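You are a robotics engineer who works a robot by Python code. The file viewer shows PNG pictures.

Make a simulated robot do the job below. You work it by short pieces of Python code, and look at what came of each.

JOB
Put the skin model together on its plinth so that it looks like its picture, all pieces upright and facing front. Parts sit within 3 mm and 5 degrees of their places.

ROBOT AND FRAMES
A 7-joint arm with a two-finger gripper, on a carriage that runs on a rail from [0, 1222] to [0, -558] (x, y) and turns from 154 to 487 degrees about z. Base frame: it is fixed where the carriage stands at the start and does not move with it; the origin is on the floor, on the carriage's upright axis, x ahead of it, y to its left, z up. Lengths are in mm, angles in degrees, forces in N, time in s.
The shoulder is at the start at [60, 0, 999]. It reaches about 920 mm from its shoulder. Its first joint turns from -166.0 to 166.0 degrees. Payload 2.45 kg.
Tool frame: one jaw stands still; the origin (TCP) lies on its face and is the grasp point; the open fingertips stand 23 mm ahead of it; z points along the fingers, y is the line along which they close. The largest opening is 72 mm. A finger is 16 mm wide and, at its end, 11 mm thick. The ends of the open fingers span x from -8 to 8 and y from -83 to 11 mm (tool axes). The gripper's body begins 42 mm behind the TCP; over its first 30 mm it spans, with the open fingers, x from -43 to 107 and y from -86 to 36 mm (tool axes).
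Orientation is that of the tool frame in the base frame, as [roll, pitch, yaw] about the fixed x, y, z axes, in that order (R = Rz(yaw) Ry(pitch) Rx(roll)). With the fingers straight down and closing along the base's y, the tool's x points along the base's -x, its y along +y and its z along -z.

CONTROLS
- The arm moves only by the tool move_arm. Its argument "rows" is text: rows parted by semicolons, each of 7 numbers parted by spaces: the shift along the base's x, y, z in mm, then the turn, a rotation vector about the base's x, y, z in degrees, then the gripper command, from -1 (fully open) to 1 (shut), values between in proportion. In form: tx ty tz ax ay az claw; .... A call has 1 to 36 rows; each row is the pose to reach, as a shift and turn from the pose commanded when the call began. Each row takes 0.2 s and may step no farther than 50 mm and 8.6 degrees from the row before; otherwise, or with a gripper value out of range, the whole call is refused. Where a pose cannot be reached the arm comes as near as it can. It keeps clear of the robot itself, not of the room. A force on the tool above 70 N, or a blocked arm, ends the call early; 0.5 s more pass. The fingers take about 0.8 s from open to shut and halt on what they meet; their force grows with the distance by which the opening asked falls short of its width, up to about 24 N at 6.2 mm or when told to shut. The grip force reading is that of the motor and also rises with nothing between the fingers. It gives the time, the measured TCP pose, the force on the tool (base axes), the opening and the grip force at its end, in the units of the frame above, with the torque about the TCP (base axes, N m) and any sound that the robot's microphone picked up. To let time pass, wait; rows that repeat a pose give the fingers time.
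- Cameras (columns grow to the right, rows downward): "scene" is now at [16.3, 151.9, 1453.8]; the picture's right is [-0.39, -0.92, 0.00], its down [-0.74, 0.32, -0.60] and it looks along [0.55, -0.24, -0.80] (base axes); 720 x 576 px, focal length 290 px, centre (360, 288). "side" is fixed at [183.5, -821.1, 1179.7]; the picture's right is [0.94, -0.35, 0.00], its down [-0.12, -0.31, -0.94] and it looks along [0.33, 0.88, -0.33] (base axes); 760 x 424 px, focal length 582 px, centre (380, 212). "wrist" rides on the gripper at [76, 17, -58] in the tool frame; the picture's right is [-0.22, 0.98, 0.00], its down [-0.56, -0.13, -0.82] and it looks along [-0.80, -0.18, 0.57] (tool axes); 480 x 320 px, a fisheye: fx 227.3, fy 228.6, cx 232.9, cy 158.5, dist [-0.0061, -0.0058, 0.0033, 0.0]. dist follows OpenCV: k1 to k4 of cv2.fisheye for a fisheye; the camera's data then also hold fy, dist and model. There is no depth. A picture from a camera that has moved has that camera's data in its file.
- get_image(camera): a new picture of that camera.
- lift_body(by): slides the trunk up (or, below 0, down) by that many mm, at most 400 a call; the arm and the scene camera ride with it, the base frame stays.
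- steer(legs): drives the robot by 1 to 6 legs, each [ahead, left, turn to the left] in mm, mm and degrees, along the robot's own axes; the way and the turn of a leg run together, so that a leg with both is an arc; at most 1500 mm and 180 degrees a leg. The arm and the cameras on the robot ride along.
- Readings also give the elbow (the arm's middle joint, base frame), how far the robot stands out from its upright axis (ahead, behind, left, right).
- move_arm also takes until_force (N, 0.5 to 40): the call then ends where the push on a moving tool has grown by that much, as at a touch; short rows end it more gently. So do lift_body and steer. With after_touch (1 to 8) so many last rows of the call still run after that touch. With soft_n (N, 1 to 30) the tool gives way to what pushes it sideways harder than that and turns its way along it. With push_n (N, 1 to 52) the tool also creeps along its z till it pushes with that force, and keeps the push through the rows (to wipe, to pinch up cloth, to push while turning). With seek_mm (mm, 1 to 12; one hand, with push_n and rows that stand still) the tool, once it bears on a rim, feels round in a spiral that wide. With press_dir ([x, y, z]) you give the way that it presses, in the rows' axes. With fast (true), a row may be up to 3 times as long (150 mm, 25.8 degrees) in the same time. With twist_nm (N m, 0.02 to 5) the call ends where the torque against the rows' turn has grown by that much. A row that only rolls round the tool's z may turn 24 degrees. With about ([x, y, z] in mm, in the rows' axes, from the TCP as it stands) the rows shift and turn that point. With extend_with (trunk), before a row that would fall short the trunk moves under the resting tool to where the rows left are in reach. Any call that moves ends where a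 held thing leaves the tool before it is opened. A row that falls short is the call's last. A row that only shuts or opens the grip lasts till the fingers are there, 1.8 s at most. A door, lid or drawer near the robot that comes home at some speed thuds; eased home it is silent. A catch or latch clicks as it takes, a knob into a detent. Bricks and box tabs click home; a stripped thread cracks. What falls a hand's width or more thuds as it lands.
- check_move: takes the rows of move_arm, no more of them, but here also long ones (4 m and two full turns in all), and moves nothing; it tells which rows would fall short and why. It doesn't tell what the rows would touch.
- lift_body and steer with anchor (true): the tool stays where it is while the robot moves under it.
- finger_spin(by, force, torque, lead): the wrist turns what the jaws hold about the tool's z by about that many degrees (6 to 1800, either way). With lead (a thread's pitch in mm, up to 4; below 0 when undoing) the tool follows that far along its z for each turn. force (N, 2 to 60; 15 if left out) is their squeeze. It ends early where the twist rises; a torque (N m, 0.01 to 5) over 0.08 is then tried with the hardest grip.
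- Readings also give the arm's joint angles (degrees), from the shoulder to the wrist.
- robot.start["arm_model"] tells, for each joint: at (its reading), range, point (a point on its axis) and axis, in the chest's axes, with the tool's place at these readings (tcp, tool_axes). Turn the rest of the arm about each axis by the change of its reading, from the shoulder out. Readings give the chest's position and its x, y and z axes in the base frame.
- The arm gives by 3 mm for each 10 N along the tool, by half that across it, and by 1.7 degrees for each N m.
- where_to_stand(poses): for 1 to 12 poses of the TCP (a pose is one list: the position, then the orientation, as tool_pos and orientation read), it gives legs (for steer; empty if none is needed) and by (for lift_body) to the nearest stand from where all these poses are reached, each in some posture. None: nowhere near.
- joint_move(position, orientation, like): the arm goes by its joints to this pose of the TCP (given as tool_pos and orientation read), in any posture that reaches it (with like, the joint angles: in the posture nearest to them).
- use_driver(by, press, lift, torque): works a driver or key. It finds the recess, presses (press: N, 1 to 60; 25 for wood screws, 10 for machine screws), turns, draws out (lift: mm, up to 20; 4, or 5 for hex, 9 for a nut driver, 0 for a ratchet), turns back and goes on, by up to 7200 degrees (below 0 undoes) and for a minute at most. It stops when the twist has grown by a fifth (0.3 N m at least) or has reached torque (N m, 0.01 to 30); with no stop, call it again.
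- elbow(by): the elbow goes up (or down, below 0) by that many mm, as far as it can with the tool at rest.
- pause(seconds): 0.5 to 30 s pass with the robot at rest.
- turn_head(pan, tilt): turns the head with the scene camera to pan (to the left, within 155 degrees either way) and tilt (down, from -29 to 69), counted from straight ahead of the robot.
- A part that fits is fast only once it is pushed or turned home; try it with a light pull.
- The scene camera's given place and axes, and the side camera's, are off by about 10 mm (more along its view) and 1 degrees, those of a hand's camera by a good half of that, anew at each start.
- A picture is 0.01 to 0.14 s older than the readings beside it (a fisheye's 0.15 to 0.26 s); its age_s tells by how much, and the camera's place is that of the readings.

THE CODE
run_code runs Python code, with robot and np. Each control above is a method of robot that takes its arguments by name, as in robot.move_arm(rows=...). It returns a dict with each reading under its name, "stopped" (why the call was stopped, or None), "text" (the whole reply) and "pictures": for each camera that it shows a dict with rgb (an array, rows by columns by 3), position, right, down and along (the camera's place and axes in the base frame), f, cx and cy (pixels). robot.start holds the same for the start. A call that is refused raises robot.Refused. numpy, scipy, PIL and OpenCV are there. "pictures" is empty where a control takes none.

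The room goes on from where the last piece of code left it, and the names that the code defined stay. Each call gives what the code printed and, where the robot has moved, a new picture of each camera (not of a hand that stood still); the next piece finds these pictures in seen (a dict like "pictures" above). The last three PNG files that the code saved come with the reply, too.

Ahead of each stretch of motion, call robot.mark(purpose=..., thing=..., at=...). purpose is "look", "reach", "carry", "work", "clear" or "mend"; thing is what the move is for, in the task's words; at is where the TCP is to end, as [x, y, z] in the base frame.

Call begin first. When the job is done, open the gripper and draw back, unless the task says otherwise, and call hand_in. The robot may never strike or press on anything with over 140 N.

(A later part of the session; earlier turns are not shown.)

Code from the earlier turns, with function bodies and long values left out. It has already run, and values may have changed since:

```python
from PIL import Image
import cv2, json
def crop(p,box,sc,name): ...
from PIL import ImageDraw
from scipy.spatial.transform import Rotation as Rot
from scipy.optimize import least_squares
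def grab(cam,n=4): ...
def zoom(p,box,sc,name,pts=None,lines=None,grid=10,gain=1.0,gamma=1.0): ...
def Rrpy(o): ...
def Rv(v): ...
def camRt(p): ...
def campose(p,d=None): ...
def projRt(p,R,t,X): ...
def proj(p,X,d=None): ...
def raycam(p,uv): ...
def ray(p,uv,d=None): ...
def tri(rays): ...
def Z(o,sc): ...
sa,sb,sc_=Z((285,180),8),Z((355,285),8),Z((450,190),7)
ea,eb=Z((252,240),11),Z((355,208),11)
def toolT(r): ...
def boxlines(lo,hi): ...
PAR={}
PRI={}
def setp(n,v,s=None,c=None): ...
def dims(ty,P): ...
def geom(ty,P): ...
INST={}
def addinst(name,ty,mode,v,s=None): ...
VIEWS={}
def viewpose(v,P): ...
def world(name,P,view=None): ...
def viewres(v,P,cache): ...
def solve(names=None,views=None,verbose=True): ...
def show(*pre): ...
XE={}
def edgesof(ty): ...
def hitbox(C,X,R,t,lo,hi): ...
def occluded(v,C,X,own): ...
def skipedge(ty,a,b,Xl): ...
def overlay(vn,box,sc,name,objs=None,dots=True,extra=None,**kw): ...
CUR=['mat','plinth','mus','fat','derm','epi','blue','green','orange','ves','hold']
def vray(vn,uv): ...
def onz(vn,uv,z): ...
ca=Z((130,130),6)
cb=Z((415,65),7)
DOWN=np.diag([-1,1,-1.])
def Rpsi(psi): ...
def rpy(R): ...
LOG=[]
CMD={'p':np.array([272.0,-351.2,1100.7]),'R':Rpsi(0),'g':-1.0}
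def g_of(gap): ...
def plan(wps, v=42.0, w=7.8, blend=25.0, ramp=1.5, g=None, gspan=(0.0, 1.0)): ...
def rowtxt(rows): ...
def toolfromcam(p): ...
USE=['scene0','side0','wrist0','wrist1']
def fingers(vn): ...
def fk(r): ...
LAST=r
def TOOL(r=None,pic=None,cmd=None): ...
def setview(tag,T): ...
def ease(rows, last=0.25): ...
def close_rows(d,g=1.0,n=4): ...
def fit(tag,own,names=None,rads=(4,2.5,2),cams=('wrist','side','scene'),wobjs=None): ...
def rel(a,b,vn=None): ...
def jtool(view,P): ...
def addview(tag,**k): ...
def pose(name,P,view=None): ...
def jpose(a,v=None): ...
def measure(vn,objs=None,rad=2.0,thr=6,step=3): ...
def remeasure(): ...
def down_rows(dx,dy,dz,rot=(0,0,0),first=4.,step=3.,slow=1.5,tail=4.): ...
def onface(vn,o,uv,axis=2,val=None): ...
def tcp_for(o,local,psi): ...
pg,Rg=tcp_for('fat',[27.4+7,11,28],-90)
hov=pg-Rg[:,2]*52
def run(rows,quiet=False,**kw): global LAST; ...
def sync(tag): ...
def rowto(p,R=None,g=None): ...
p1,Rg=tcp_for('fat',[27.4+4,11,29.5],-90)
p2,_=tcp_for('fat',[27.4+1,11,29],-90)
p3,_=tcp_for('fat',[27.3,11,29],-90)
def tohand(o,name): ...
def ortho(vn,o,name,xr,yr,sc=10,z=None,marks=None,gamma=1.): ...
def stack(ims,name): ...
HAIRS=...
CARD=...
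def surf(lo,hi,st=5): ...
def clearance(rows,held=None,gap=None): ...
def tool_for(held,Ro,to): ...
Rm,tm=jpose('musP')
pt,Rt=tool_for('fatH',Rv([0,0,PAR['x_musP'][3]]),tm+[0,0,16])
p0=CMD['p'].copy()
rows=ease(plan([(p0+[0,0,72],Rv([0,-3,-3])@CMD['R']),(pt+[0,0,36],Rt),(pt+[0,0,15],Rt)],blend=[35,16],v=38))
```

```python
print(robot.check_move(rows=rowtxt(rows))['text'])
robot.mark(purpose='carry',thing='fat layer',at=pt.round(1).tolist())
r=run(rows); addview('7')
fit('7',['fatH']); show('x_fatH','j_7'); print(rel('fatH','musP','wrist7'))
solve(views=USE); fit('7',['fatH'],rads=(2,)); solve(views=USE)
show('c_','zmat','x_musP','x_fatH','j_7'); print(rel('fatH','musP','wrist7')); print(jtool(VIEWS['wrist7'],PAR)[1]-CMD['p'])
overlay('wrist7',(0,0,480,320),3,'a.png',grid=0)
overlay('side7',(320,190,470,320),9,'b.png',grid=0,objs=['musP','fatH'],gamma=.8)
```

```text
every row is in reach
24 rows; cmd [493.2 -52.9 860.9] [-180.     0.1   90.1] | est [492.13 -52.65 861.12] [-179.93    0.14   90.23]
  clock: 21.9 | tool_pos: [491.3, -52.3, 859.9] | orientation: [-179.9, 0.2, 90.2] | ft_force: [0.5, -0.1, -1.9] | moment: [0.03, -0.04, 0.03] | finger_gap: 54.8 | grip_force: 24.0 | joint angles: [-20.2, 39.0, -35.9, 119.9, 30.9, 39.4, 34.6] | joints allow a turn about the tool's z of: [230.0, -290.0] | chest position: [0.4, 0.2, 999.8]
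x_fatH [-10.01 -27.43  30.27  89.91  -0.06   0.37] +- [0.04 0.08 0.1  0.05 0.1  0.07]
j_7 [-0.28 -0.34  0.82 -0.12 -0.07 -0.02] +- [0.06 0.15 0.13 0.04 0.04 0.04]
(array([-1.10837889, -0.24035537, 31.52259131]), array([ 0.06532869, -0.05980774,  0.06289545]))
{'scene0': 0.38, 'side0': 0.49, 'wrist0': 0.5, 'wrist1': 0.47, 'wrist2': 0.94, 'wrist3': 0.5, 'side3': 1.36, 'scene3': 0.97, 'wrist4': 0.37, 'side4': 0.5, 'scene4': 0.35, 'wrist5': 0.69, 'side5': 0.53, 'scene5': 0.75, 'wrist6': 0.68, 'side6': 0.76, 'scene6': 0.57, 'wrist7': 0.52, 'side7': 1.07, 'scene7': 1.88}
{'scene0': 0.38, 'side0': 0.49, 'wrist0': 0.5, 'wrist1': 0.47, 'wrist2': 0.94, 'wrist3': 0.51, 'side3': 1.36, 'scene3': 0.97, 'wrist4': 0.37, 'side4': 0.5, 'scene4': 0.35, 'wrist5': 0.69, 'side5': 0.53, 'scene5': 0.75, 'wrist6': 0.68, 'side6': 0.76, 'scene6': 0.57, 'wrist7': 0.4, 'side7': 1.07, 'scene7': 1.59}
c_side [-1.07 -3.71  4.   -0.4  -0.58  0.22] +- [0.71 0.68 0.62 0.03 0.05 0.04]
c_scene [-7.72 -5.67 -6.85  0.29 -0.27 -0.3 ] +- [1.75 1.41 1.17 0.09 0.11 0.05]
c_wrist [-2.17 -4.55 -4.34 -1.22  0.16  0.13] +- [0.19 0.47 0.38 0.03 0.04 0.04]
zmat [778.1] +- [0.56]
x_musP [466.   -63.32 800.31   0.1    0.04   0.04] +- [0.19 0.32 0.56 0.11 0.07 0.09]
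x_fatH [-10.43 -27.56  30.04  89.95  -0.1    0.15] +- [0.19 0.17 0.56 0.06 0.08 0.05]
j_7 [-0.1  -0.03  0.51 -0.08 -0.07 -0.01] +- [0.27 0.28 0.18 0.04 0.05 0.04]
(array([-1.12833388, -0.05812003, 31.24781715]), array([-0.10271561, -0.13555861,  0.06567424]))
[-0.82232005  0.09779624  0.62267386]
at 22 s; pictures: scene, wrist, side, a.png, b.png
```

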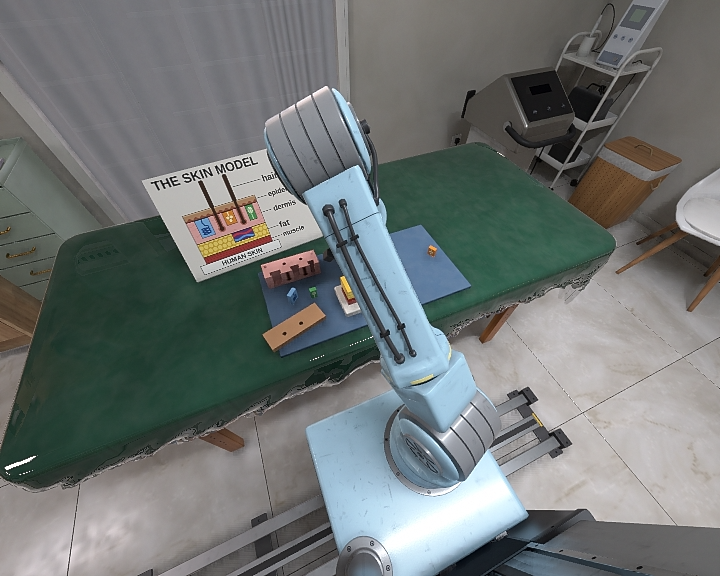

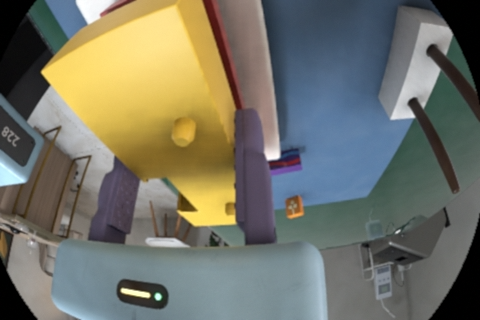

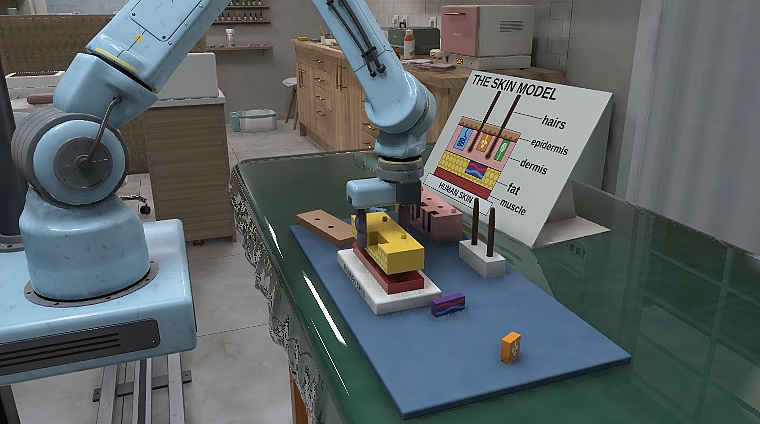

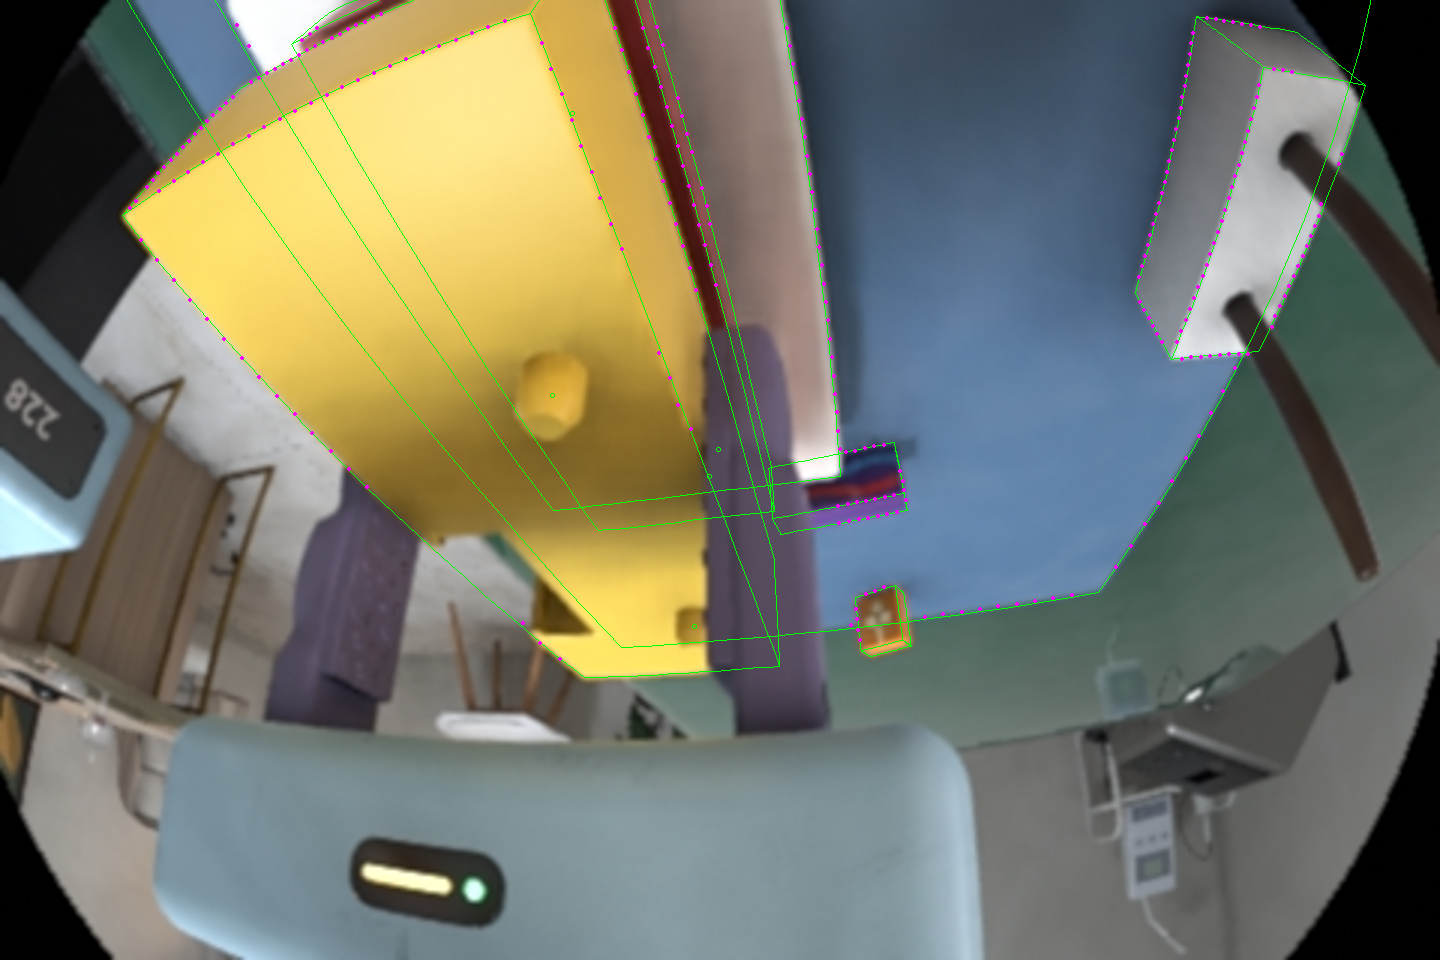

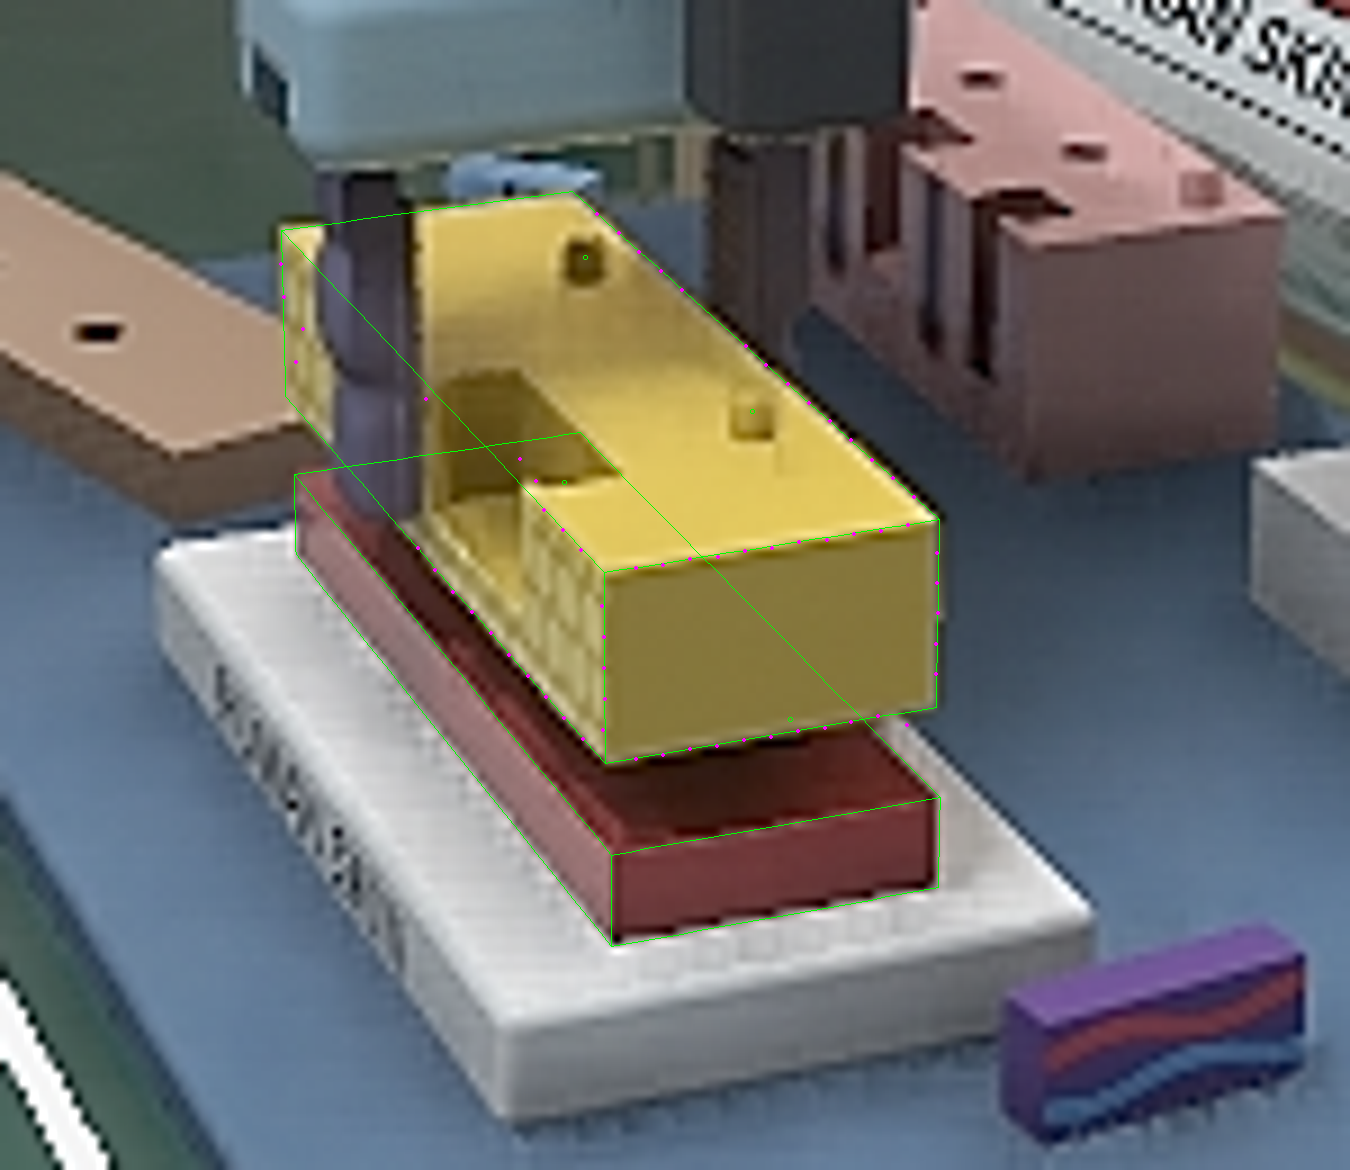

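```python
for vn in('scene7','scene3','scene6','scene5'): USE.remove(vn)
r=run(down_rows(0.9,0.2,18.5),until_force=6)
addview('8')
fit('8',['fatH'],cams=('wrist','side')); print(rel('fatH','musP','wrist8')); show('x_fatH','j_8')
overlay('side8',(320,190,470,320),9,'b.png',grid=0,objs=['musP','fatH'],gamma=.8)
```

```text
8 rows; cmd [494.1 -52.7 846.7] [-180.     0.1   90.1] | est [492.5  -52.96 846.66] [-179.92    0.09   89.76]
  clock: 24.1 | tool_pos: [492.3, -54.0, 846.1] | orientation: [-179.9, 0.1, 89.7] | ft_force: [-0.4, -0.2, -0.5] | moment: [0.14, 0.02, 0.01] | finger_gap: 54.8 | grip_force: 23.9 | joint angles: [-18.9, 40.5, -34.2, 120.1, 33.4, 37.4, 33.9] | joints allow a turn about the tool's z of: [230.0, -290.0] | chest position: [0.4, 0.2, 999.8] | stopped in row 8: the force on the tool changed by as much as was asked; the commanded pose now lies on the row's line, as far along as the tool got
(array([-0.35969487, -0.04748651, 15.72362676]), array([-0.18189996, -0.15363601, -0.4080269 ]))
x_fatH [-10.53 -27.5   29.72  89.94  -0.28  -0.08] +- [0.04 0.08 0.08 0.05 0.1  0.05]
j_8 [ 0.78  0.02 -0.99  0.02  0.09 -0.01] +- [0.06 0.06 0.12 0.04 0.04 0.04]
at 24 s; pictures: scene, wrist, side, b.png
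```

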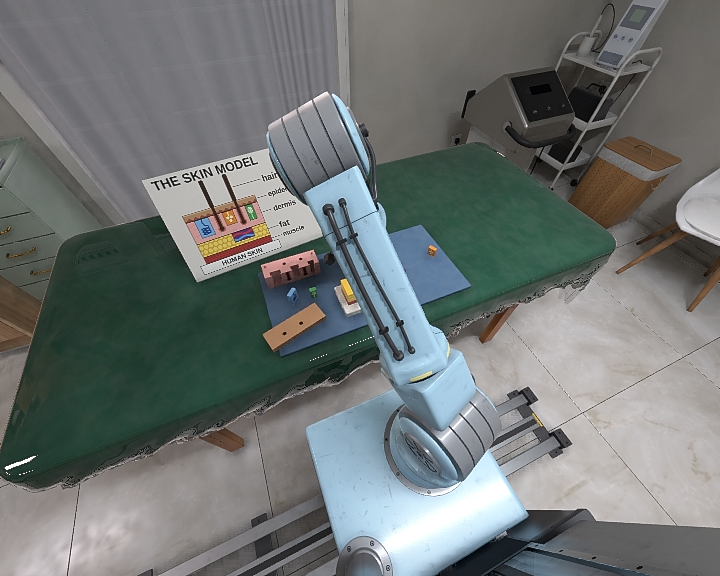

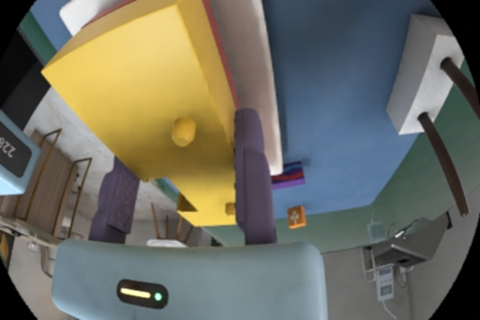

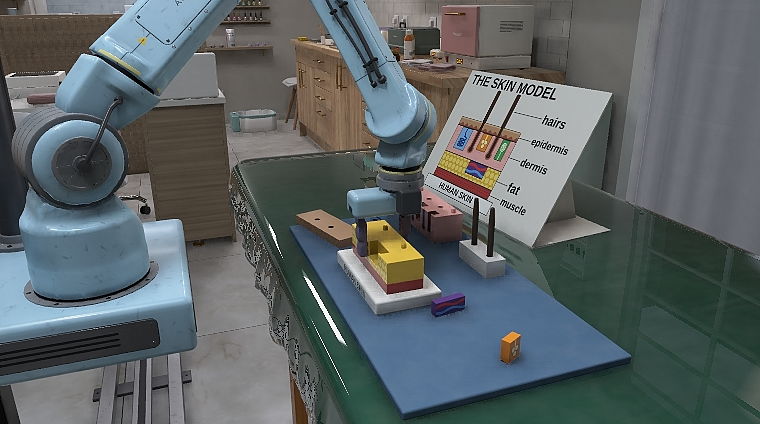

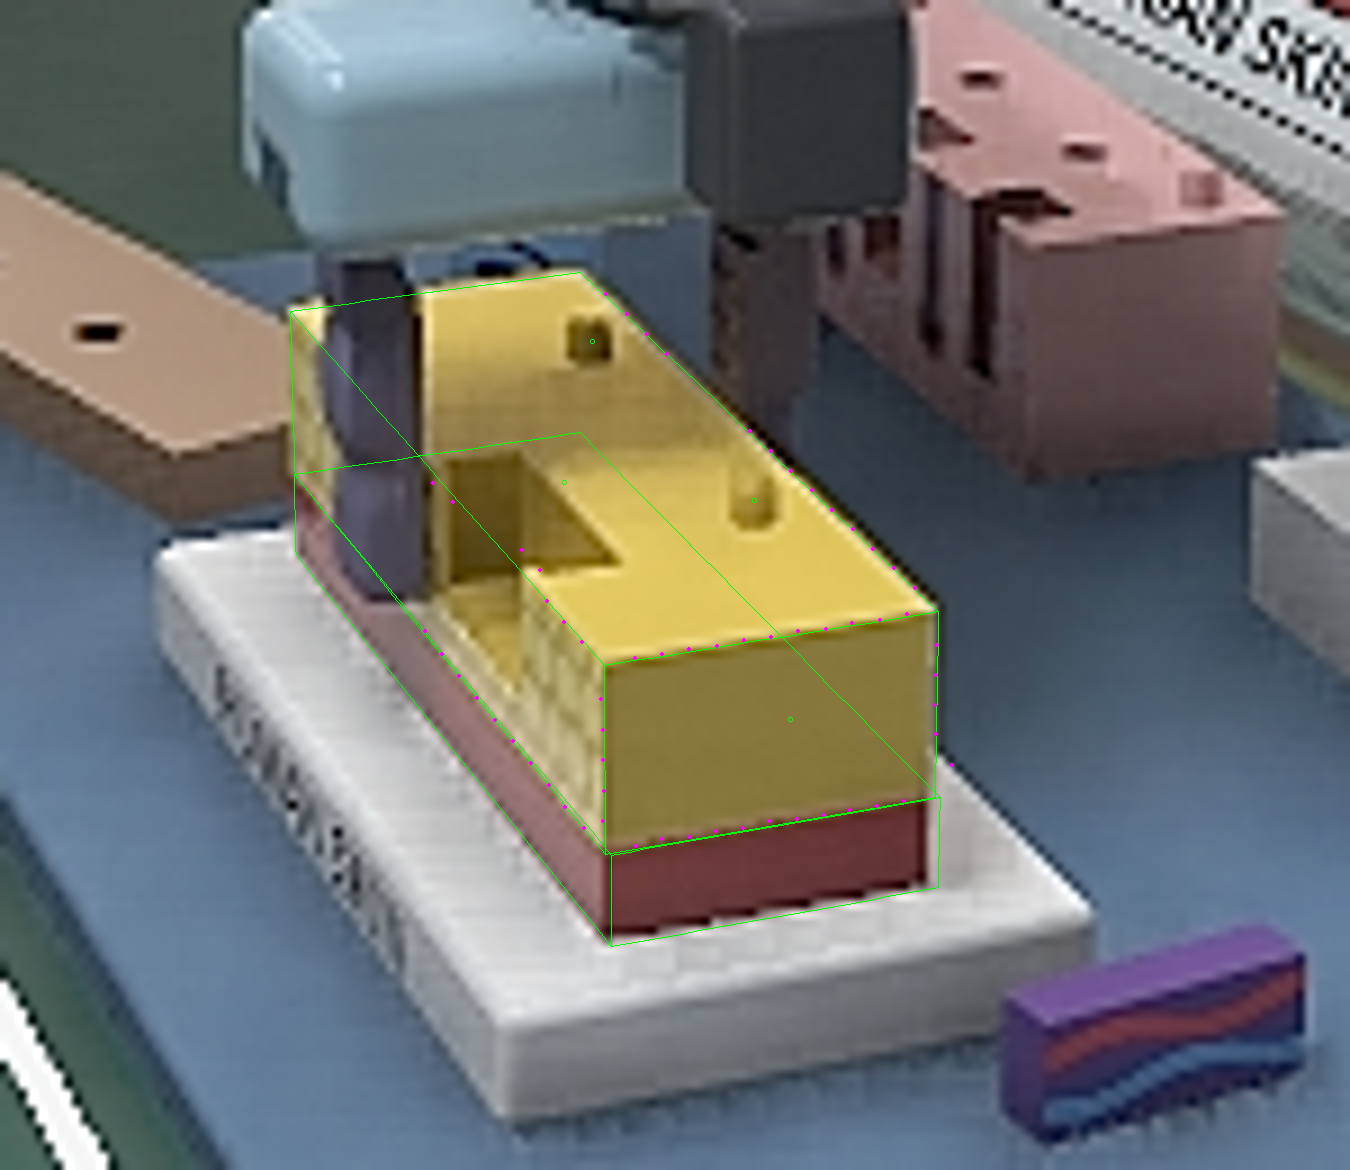

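```python
def putdown(held,name,tag,s=(1,1,.4,.7,.1,.1)):
    R,t=jpose(held,VIEWS['wrist'+tag]); addinst(name,INST[held][0],'free',[*t,np.degrees(np.arctan2(R[1,0],R[0,0])),0,0],list(s)); CUR[CUR.index(held)]=name
def renew(o,name,s=(1,1,.2,.7,.1,.1)):
    R,t=jpose(o); addinst(name,INST[o][0],'free',[*t,np.degrees(np.arctan2(R[1,0],R[0,0])),0,0],list(s)); CUR[CUR.index(o)]=name
VIEWS['wrist8']['edges'].pop('musP',None)
for n,d in dict(ves=[12,48,22],blue=[12,30,40],orange=[12,24,30],green=[12,18,35]).items(): PRI['d_'+n]=(np.array(d,float),np.array([.5,.5,1]))
CMD['p']=CMD['p']+[-.6,0,-.5]
p0=CMD['p'].copy()
robot.mark(purpose='clear',thing='fat layer',at=(p0+[3,0,55]).round(1).tolist())
r=run([[0,0,0,0,0,0,g_of(64)]])
putdown('fatH','fatP','8'); renew('musP','musQ')
pg,Rg=tcp_for('ves',[6+2.2,-3,22-9+23],-90); print(pg)
rows=ease(plan([(p0+[3,0,3],None),(p0+[3,0,62],None),(pg+[0,-8,85],Rg),(pg+[0,0,22],None)],blend=[2,22,35],g=g_of(26),gspan=(.35,1)))
b=clearance(rows)
```

```text
1 rows; cmd [493.5 -52.7 846.2] [-180.     0.1   90.1] | est [492.49 -52.98 846.66] [-179.92    0.09   89.76]
  clock: 24.7 | tool_pos: [492.3, -54.1, 846.1] | orientation: [-179.9, 0.1, 89.7] | ft_force: [0.7, 0.0, 0.6] | mean force: [0.03, -0.09, -0.15] | moment: [-0.01, -0.01, -0.02] | finger_gap: 63.6 | grip_force: 0.0 | joint angles: [-18.9, 40.5, -34.2, 120.1, 33.4, 37.4, 33.9] | joints allow a turn about the tool's z of: [230.0, -290.0] | chest position: [0.4, 0.2, 999.8]
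[ 515.66119359 -170.50377439  814.10202622]
clearance {'plinth': (14.8, 18.0), 'musQ': (10.2, 0.25), 'fatP': (1.1, 0.25), 'fatPpL': (17.6, 0.25), 'fatPpR': (25.0, 7.0), 'ves': (13.8, 18.0)}
at 25 s; pictures: scene, wrist, side
```

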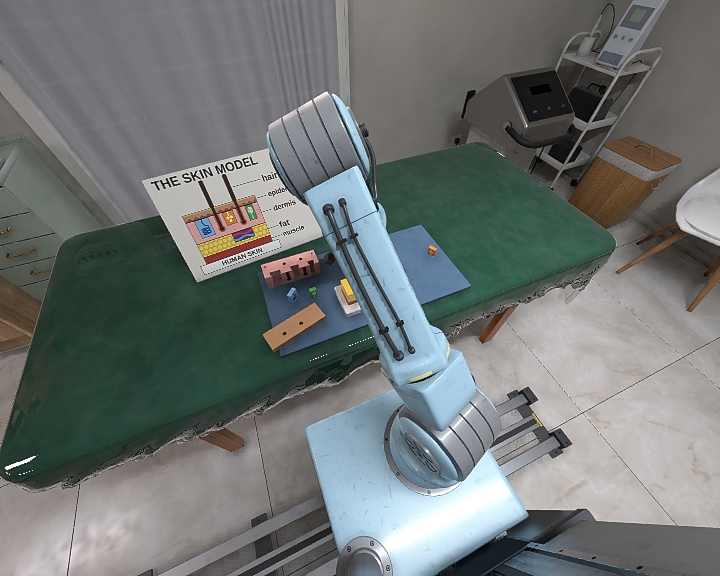

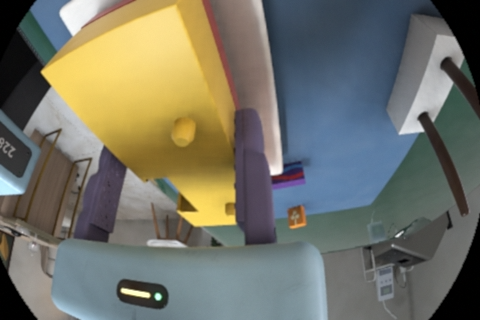

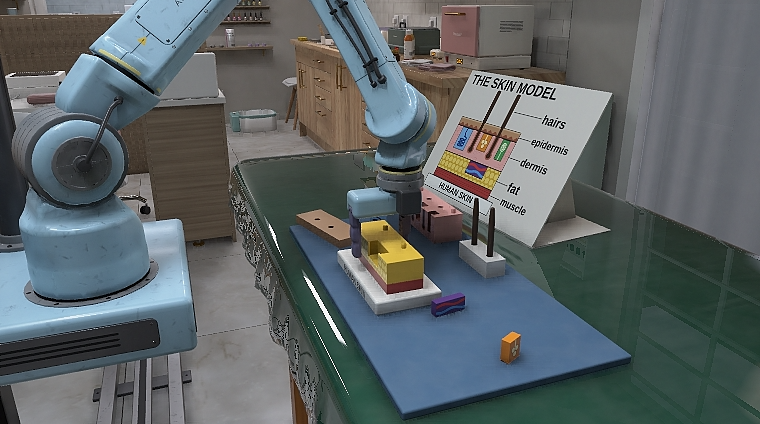

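```python
robot.mark(purpose='reach',thing='blood vessel block',at=pg.round(1).tolist())
r=run(rows); addview('9')
POCK={'fat':{'ves':(-22,49.6,22)},'derm':{'blue':(48,31.6,41),'orange':(-9,25.6,30),'green':(-58,19.6,36)}}
setp('k_x',[-11.0,-24.6],[1,1])
for ty in POCK:
    for n,(y,w,h) in POCK[ty].items():
        setp('k_'+n,[y,w,h],[1,1,1])
        XE.setdefault(ty,[]).extend([('K'+n+'BL','K'+n+'BR',['T','F']),('K'+n+'BL','K'+n+'FL',['T','R']),('K'+n+'BR','K'+n+'FR',['T','L'])])
_geom=geom
def geom(ty,P):
    g=_geom(ty,P)
    if ty in POCK:
        H=P['h_'+ty][0]
        for n in POCK[ty]:
            y,w,h=P['k_'+n]
            for a,x in zip('BF',P['k_x']):
                g['K'+n+a+'L']=(x,y+w/2,H); g['K'+n+a+'R']=(x,y-w/2,H)
    return g
def skipedge(ty,a,b,Xl):
    m=np.zeros(len(Xl),bool)
    if ty in POCK and (a,b)==('FLT','FRT'):
        for y,w,h in POCK[ty].values(): m|=np.abs(Xl[:,1]-y)<w/2+1
    return m
fit('9',['fatP','musQ'],cams=('wrist','side')); solve(views=USE,verbose=False); fit('9',['fatP','musQ'],cams=('wrist','side'),rads=(2,)); solve(views=USE)
show('c_w','zmat','x_musQ','x_fatP','x_ves','d_ves','j_9','k_'); print(jtool(VIEWS['wrist9'],PAR)[1]-CMD['p'])
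overlay('wrist9',(0,0,480,320),3,'a.png',grid=0,gamma=.7)
overlay('side9',(320,190,470,320),9,'b.png',grid=0,objs=['musQ','fatP'],gamma=.8)
```

```text
18 rows; cmd [ 515.7 -170.5  836.1] [ 180.    0. -172.] | est [ 515.72 -170.56  835.75] [-179.93    0.12 -172.16]
  clock: 28.6 | tool_pos: [514.9, -171.0, 834.5] | orientation: [-179.9, 0.1, -172.2] | ft_force: [-0.7, 0.3, 0.3] | moment: [0.01, -0.01, -0.05] | finger_gap: 25.7 | grip_force: 0.0 | joint angles: [14.6, 41.1, -8.1, 110.0, 2.1, 34.1, -46.7] | joints allow a turn about the tool's z of: [330.0, -170.0] | chest position: [0.4, 0.2, 999.8]
{'scene0': 0.36, 'side0': 0.49, 'wrist0': 0.49, 'wrist1': 0.47, 'wrist2': 0.98, 'wrist3': 0.51, 'side3': 1.4, 'wrist4': 0.36, 'side4': 0.5, 'scene4': 0.35, 'wrist5': 0.7, 'side5': 0.53, 'wrist6': 0.68, 'side6': 0.78, 'wrist7': 0.46, 'side7': 1.09, 'wrist8': 0.48, 'side8': 0.97, 'wrist9': 0.65, 'side9': 0.26}
c_wrist [-2.   -4.82 -4.4  -1.23  0.13  0.06] +- [0.16 0.25 0.22 0.03 0.04 0.04]
zmat [778.07] +- [0.25]
d_ves [11.59 47.45 21.55] +- [0.07 0.18 0.1 ]
x_ves [ 513.62 -179.75   98.2 ] +- [0.14 0.15 0.19]
x_fatP [465.22 -62.51 815.94  -0.38  -0.17   0.05] +- [0.23 0.19 0.26 0.09 0.06 0.09]
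x_musQ [465.23 -62.38 800.37  -0.19   0.09   0.01] +- [0.25 0.2  0.18 0.15 0.09 0.1 ]
j_9 [-0.2   0.54 -0.29 -0.08  0.05 -0.04] +- [0.18 0.16 0.16 0.03 0.04 0.04]
k_x [-11.05 -24.6 ] +- [0.16 1.  ]
k_ves [-22.04  49.62  22.  ] +- [0.47 0.9  1.  ]
k_blue [48.  31.6 41. ] +- [1. 1. 1.]
k_orange [-9.  25.6 30. ] +- [1. 1. 1.]
k_green [-58.   19.6  36. ] +- [1. 1. 1.]
[-0.1637091   0.50372454 -0.51741691]
at 29 s; pictures: scene, wrist, side, a.png, b.png
```

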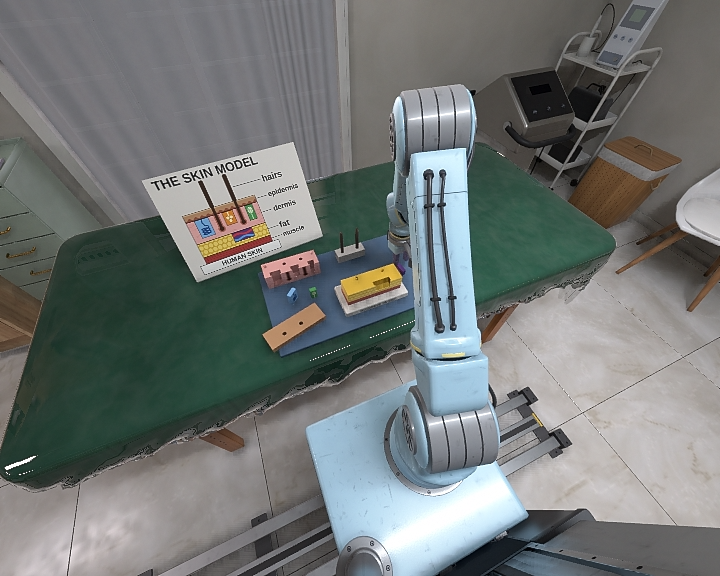

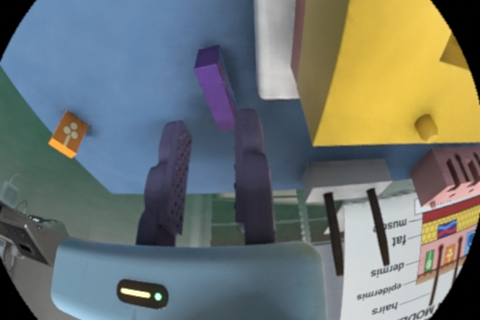

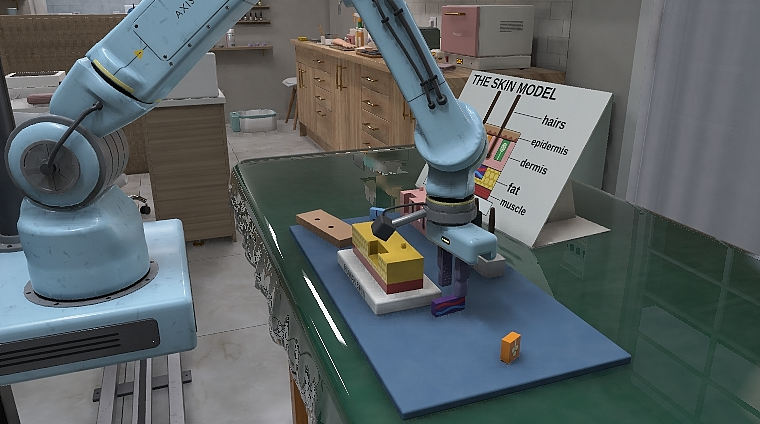

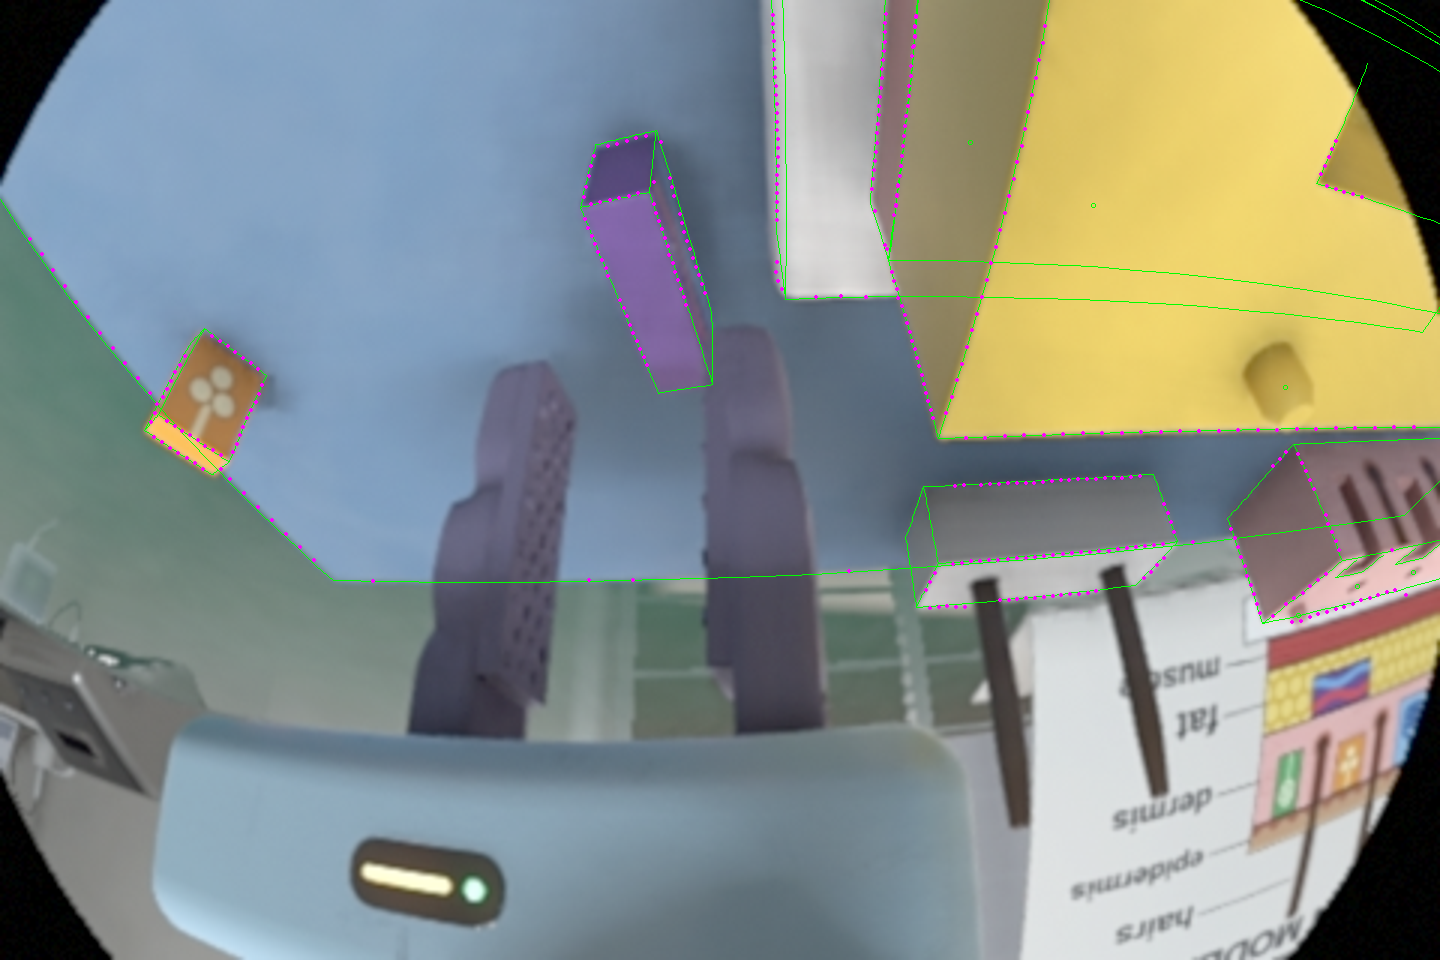

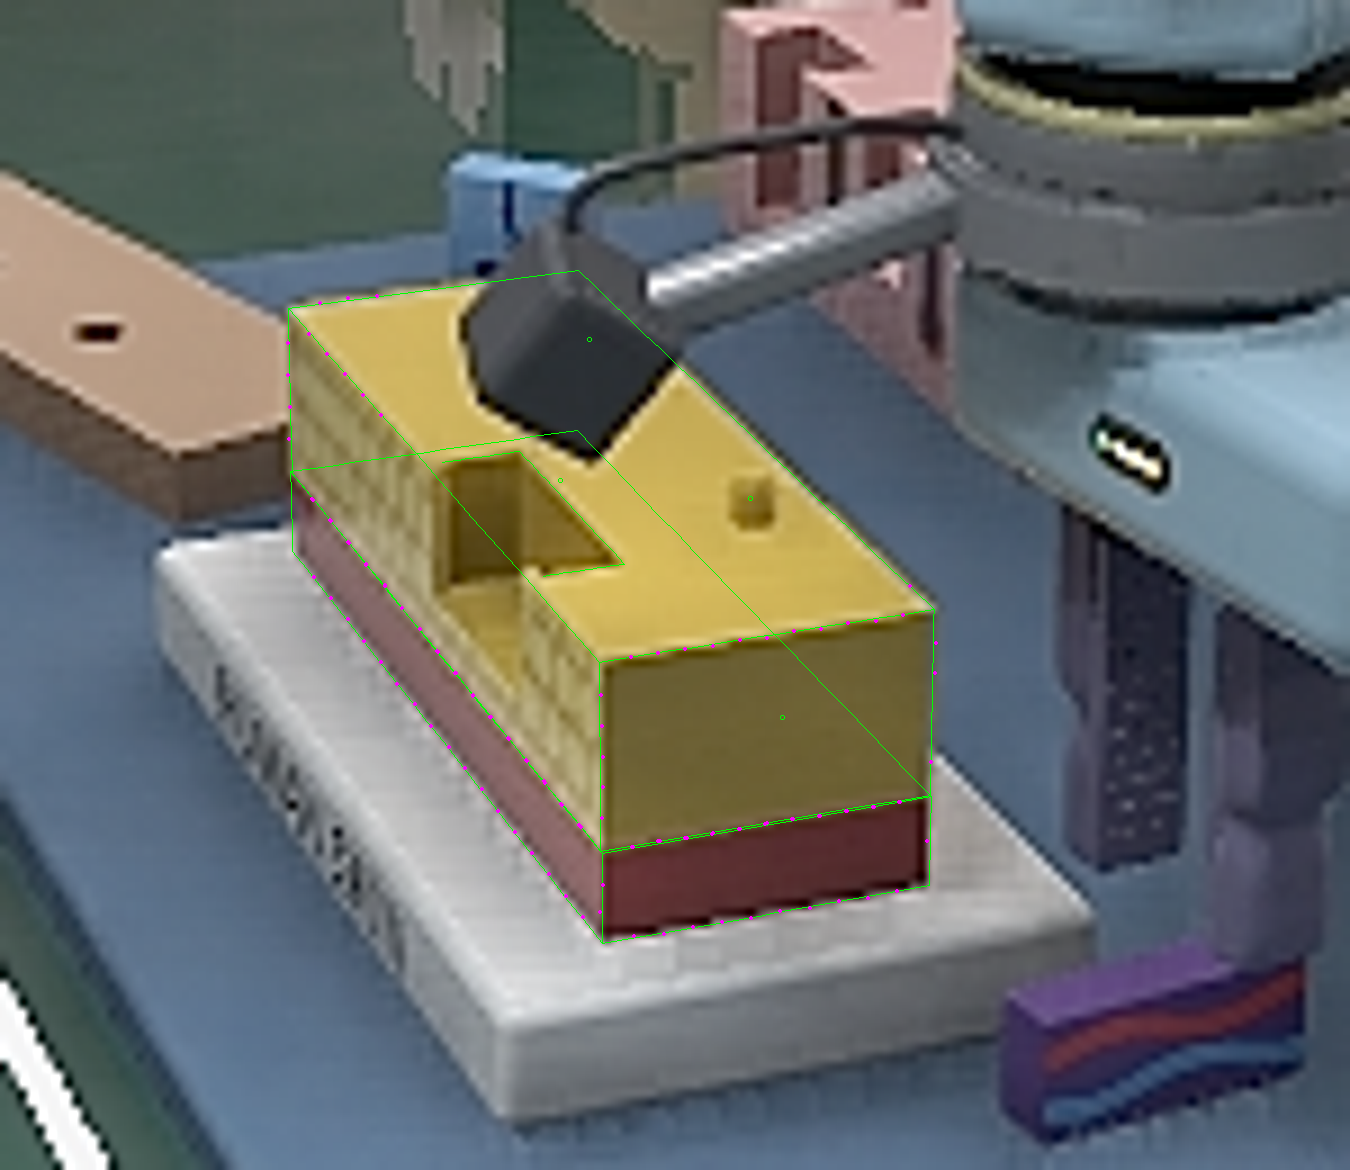

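```python
def sync(tag,f=1.,fr=0.):
    R,t=jtool(VIEWS['wrist'+tag],PAR); d=t-CMD['p']; a=np.degrees(Rot.from_matrix(R@CMD['R'].T).as_rotvec()); print('sync',d.round(2),a.round(2)); CMD['R'],CMD['p']=Rv(a*fr)@CMD['R'],CMD['p']+f*d
sync('9',.7,.5)
def pinch_rows(o,H,psi,yoff=0.,depth=9.,gap0=2.):
    s=-np.sign(psi); z=H-depth+23
    p1,Rg=tcp_for(o,[s*(6+gap0),yoff,z+.6],psi); p2,_=tcp_for(o,[s*6.5,yoff,z],psi); p3,_=tcp_for(o,[s*6.0,yoff,z],psi)
    return np.vstack([plan([(p1,Rg)],v=12),rowto(p2,Rg,g_of(20)),rowto(p3,Rg,g_of(14.5)),rowto(p3,Rg,1)])
rows=pinch_rows('ves',22,-90,-2.)
b=clearance(rows[:-1])
r=run(rows); tohand('ves','vesH'); addview('10'); fit('10',['vesH'],cams=('wrist','side')); show('x_vesH','j_10')
overlay('wrist10',(120,40,360,240),6,'a.png',grid=0,gamma=.7)
overlay('side10',(400,240,500,330),12,'b.png',grid=0,objs=['vesH'],gamma=.7)
```

```text
sync [-0.16  0.5  -0.52] [-0.13 -0.07 -0.16]
clearance {'plinth': (4.4, 2.5), 'musQ': (18.1, 3.75), 'fatP': (8.2, 5.0), 'ves': (0.2, 6.0)}
7 rows; cmd [ 514.7 -173.5  814.1] [-180.     0.  -171.8] | est [ 514.17 -173.68  814.62] [ 179.99    0.09 -171.86]
  clock: 30.6 | tool_pos: [514.2, -173.8, 813.6] | orientation: [180.0, 0.1, -171.9] | ft_force: [-0.5, -0.5, -0.1] | moment: [-0.02, -0.02, 0.01] | finger_gap: 10.8 | grip_force: 23.7 | joint angles: [15.7, 43.5, -7.2, 110.1, 3.1, 31.2, -46.9] | joints allow a turn about the tool's z of: [330.0, -180.0] | chest position: [0.4, 0.2, 999.8]
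vesH [ 1.66 -5.96 36.35 90.06  0.01  0.09]
x_vesH [ 0.98 -6.02 34.72 89.6   0.7  -2.27] +- [0.16 0.11 0.23 0.38 0.26 0.34]
j_10 [-0.1   0.22 -0.62 -0.1   0.05 -0.03] +- [0.03 0.03 0.03 0.02 0.03 0.03]
at 31 s; pictures: scene, wrist, side, a.png, b.png
```

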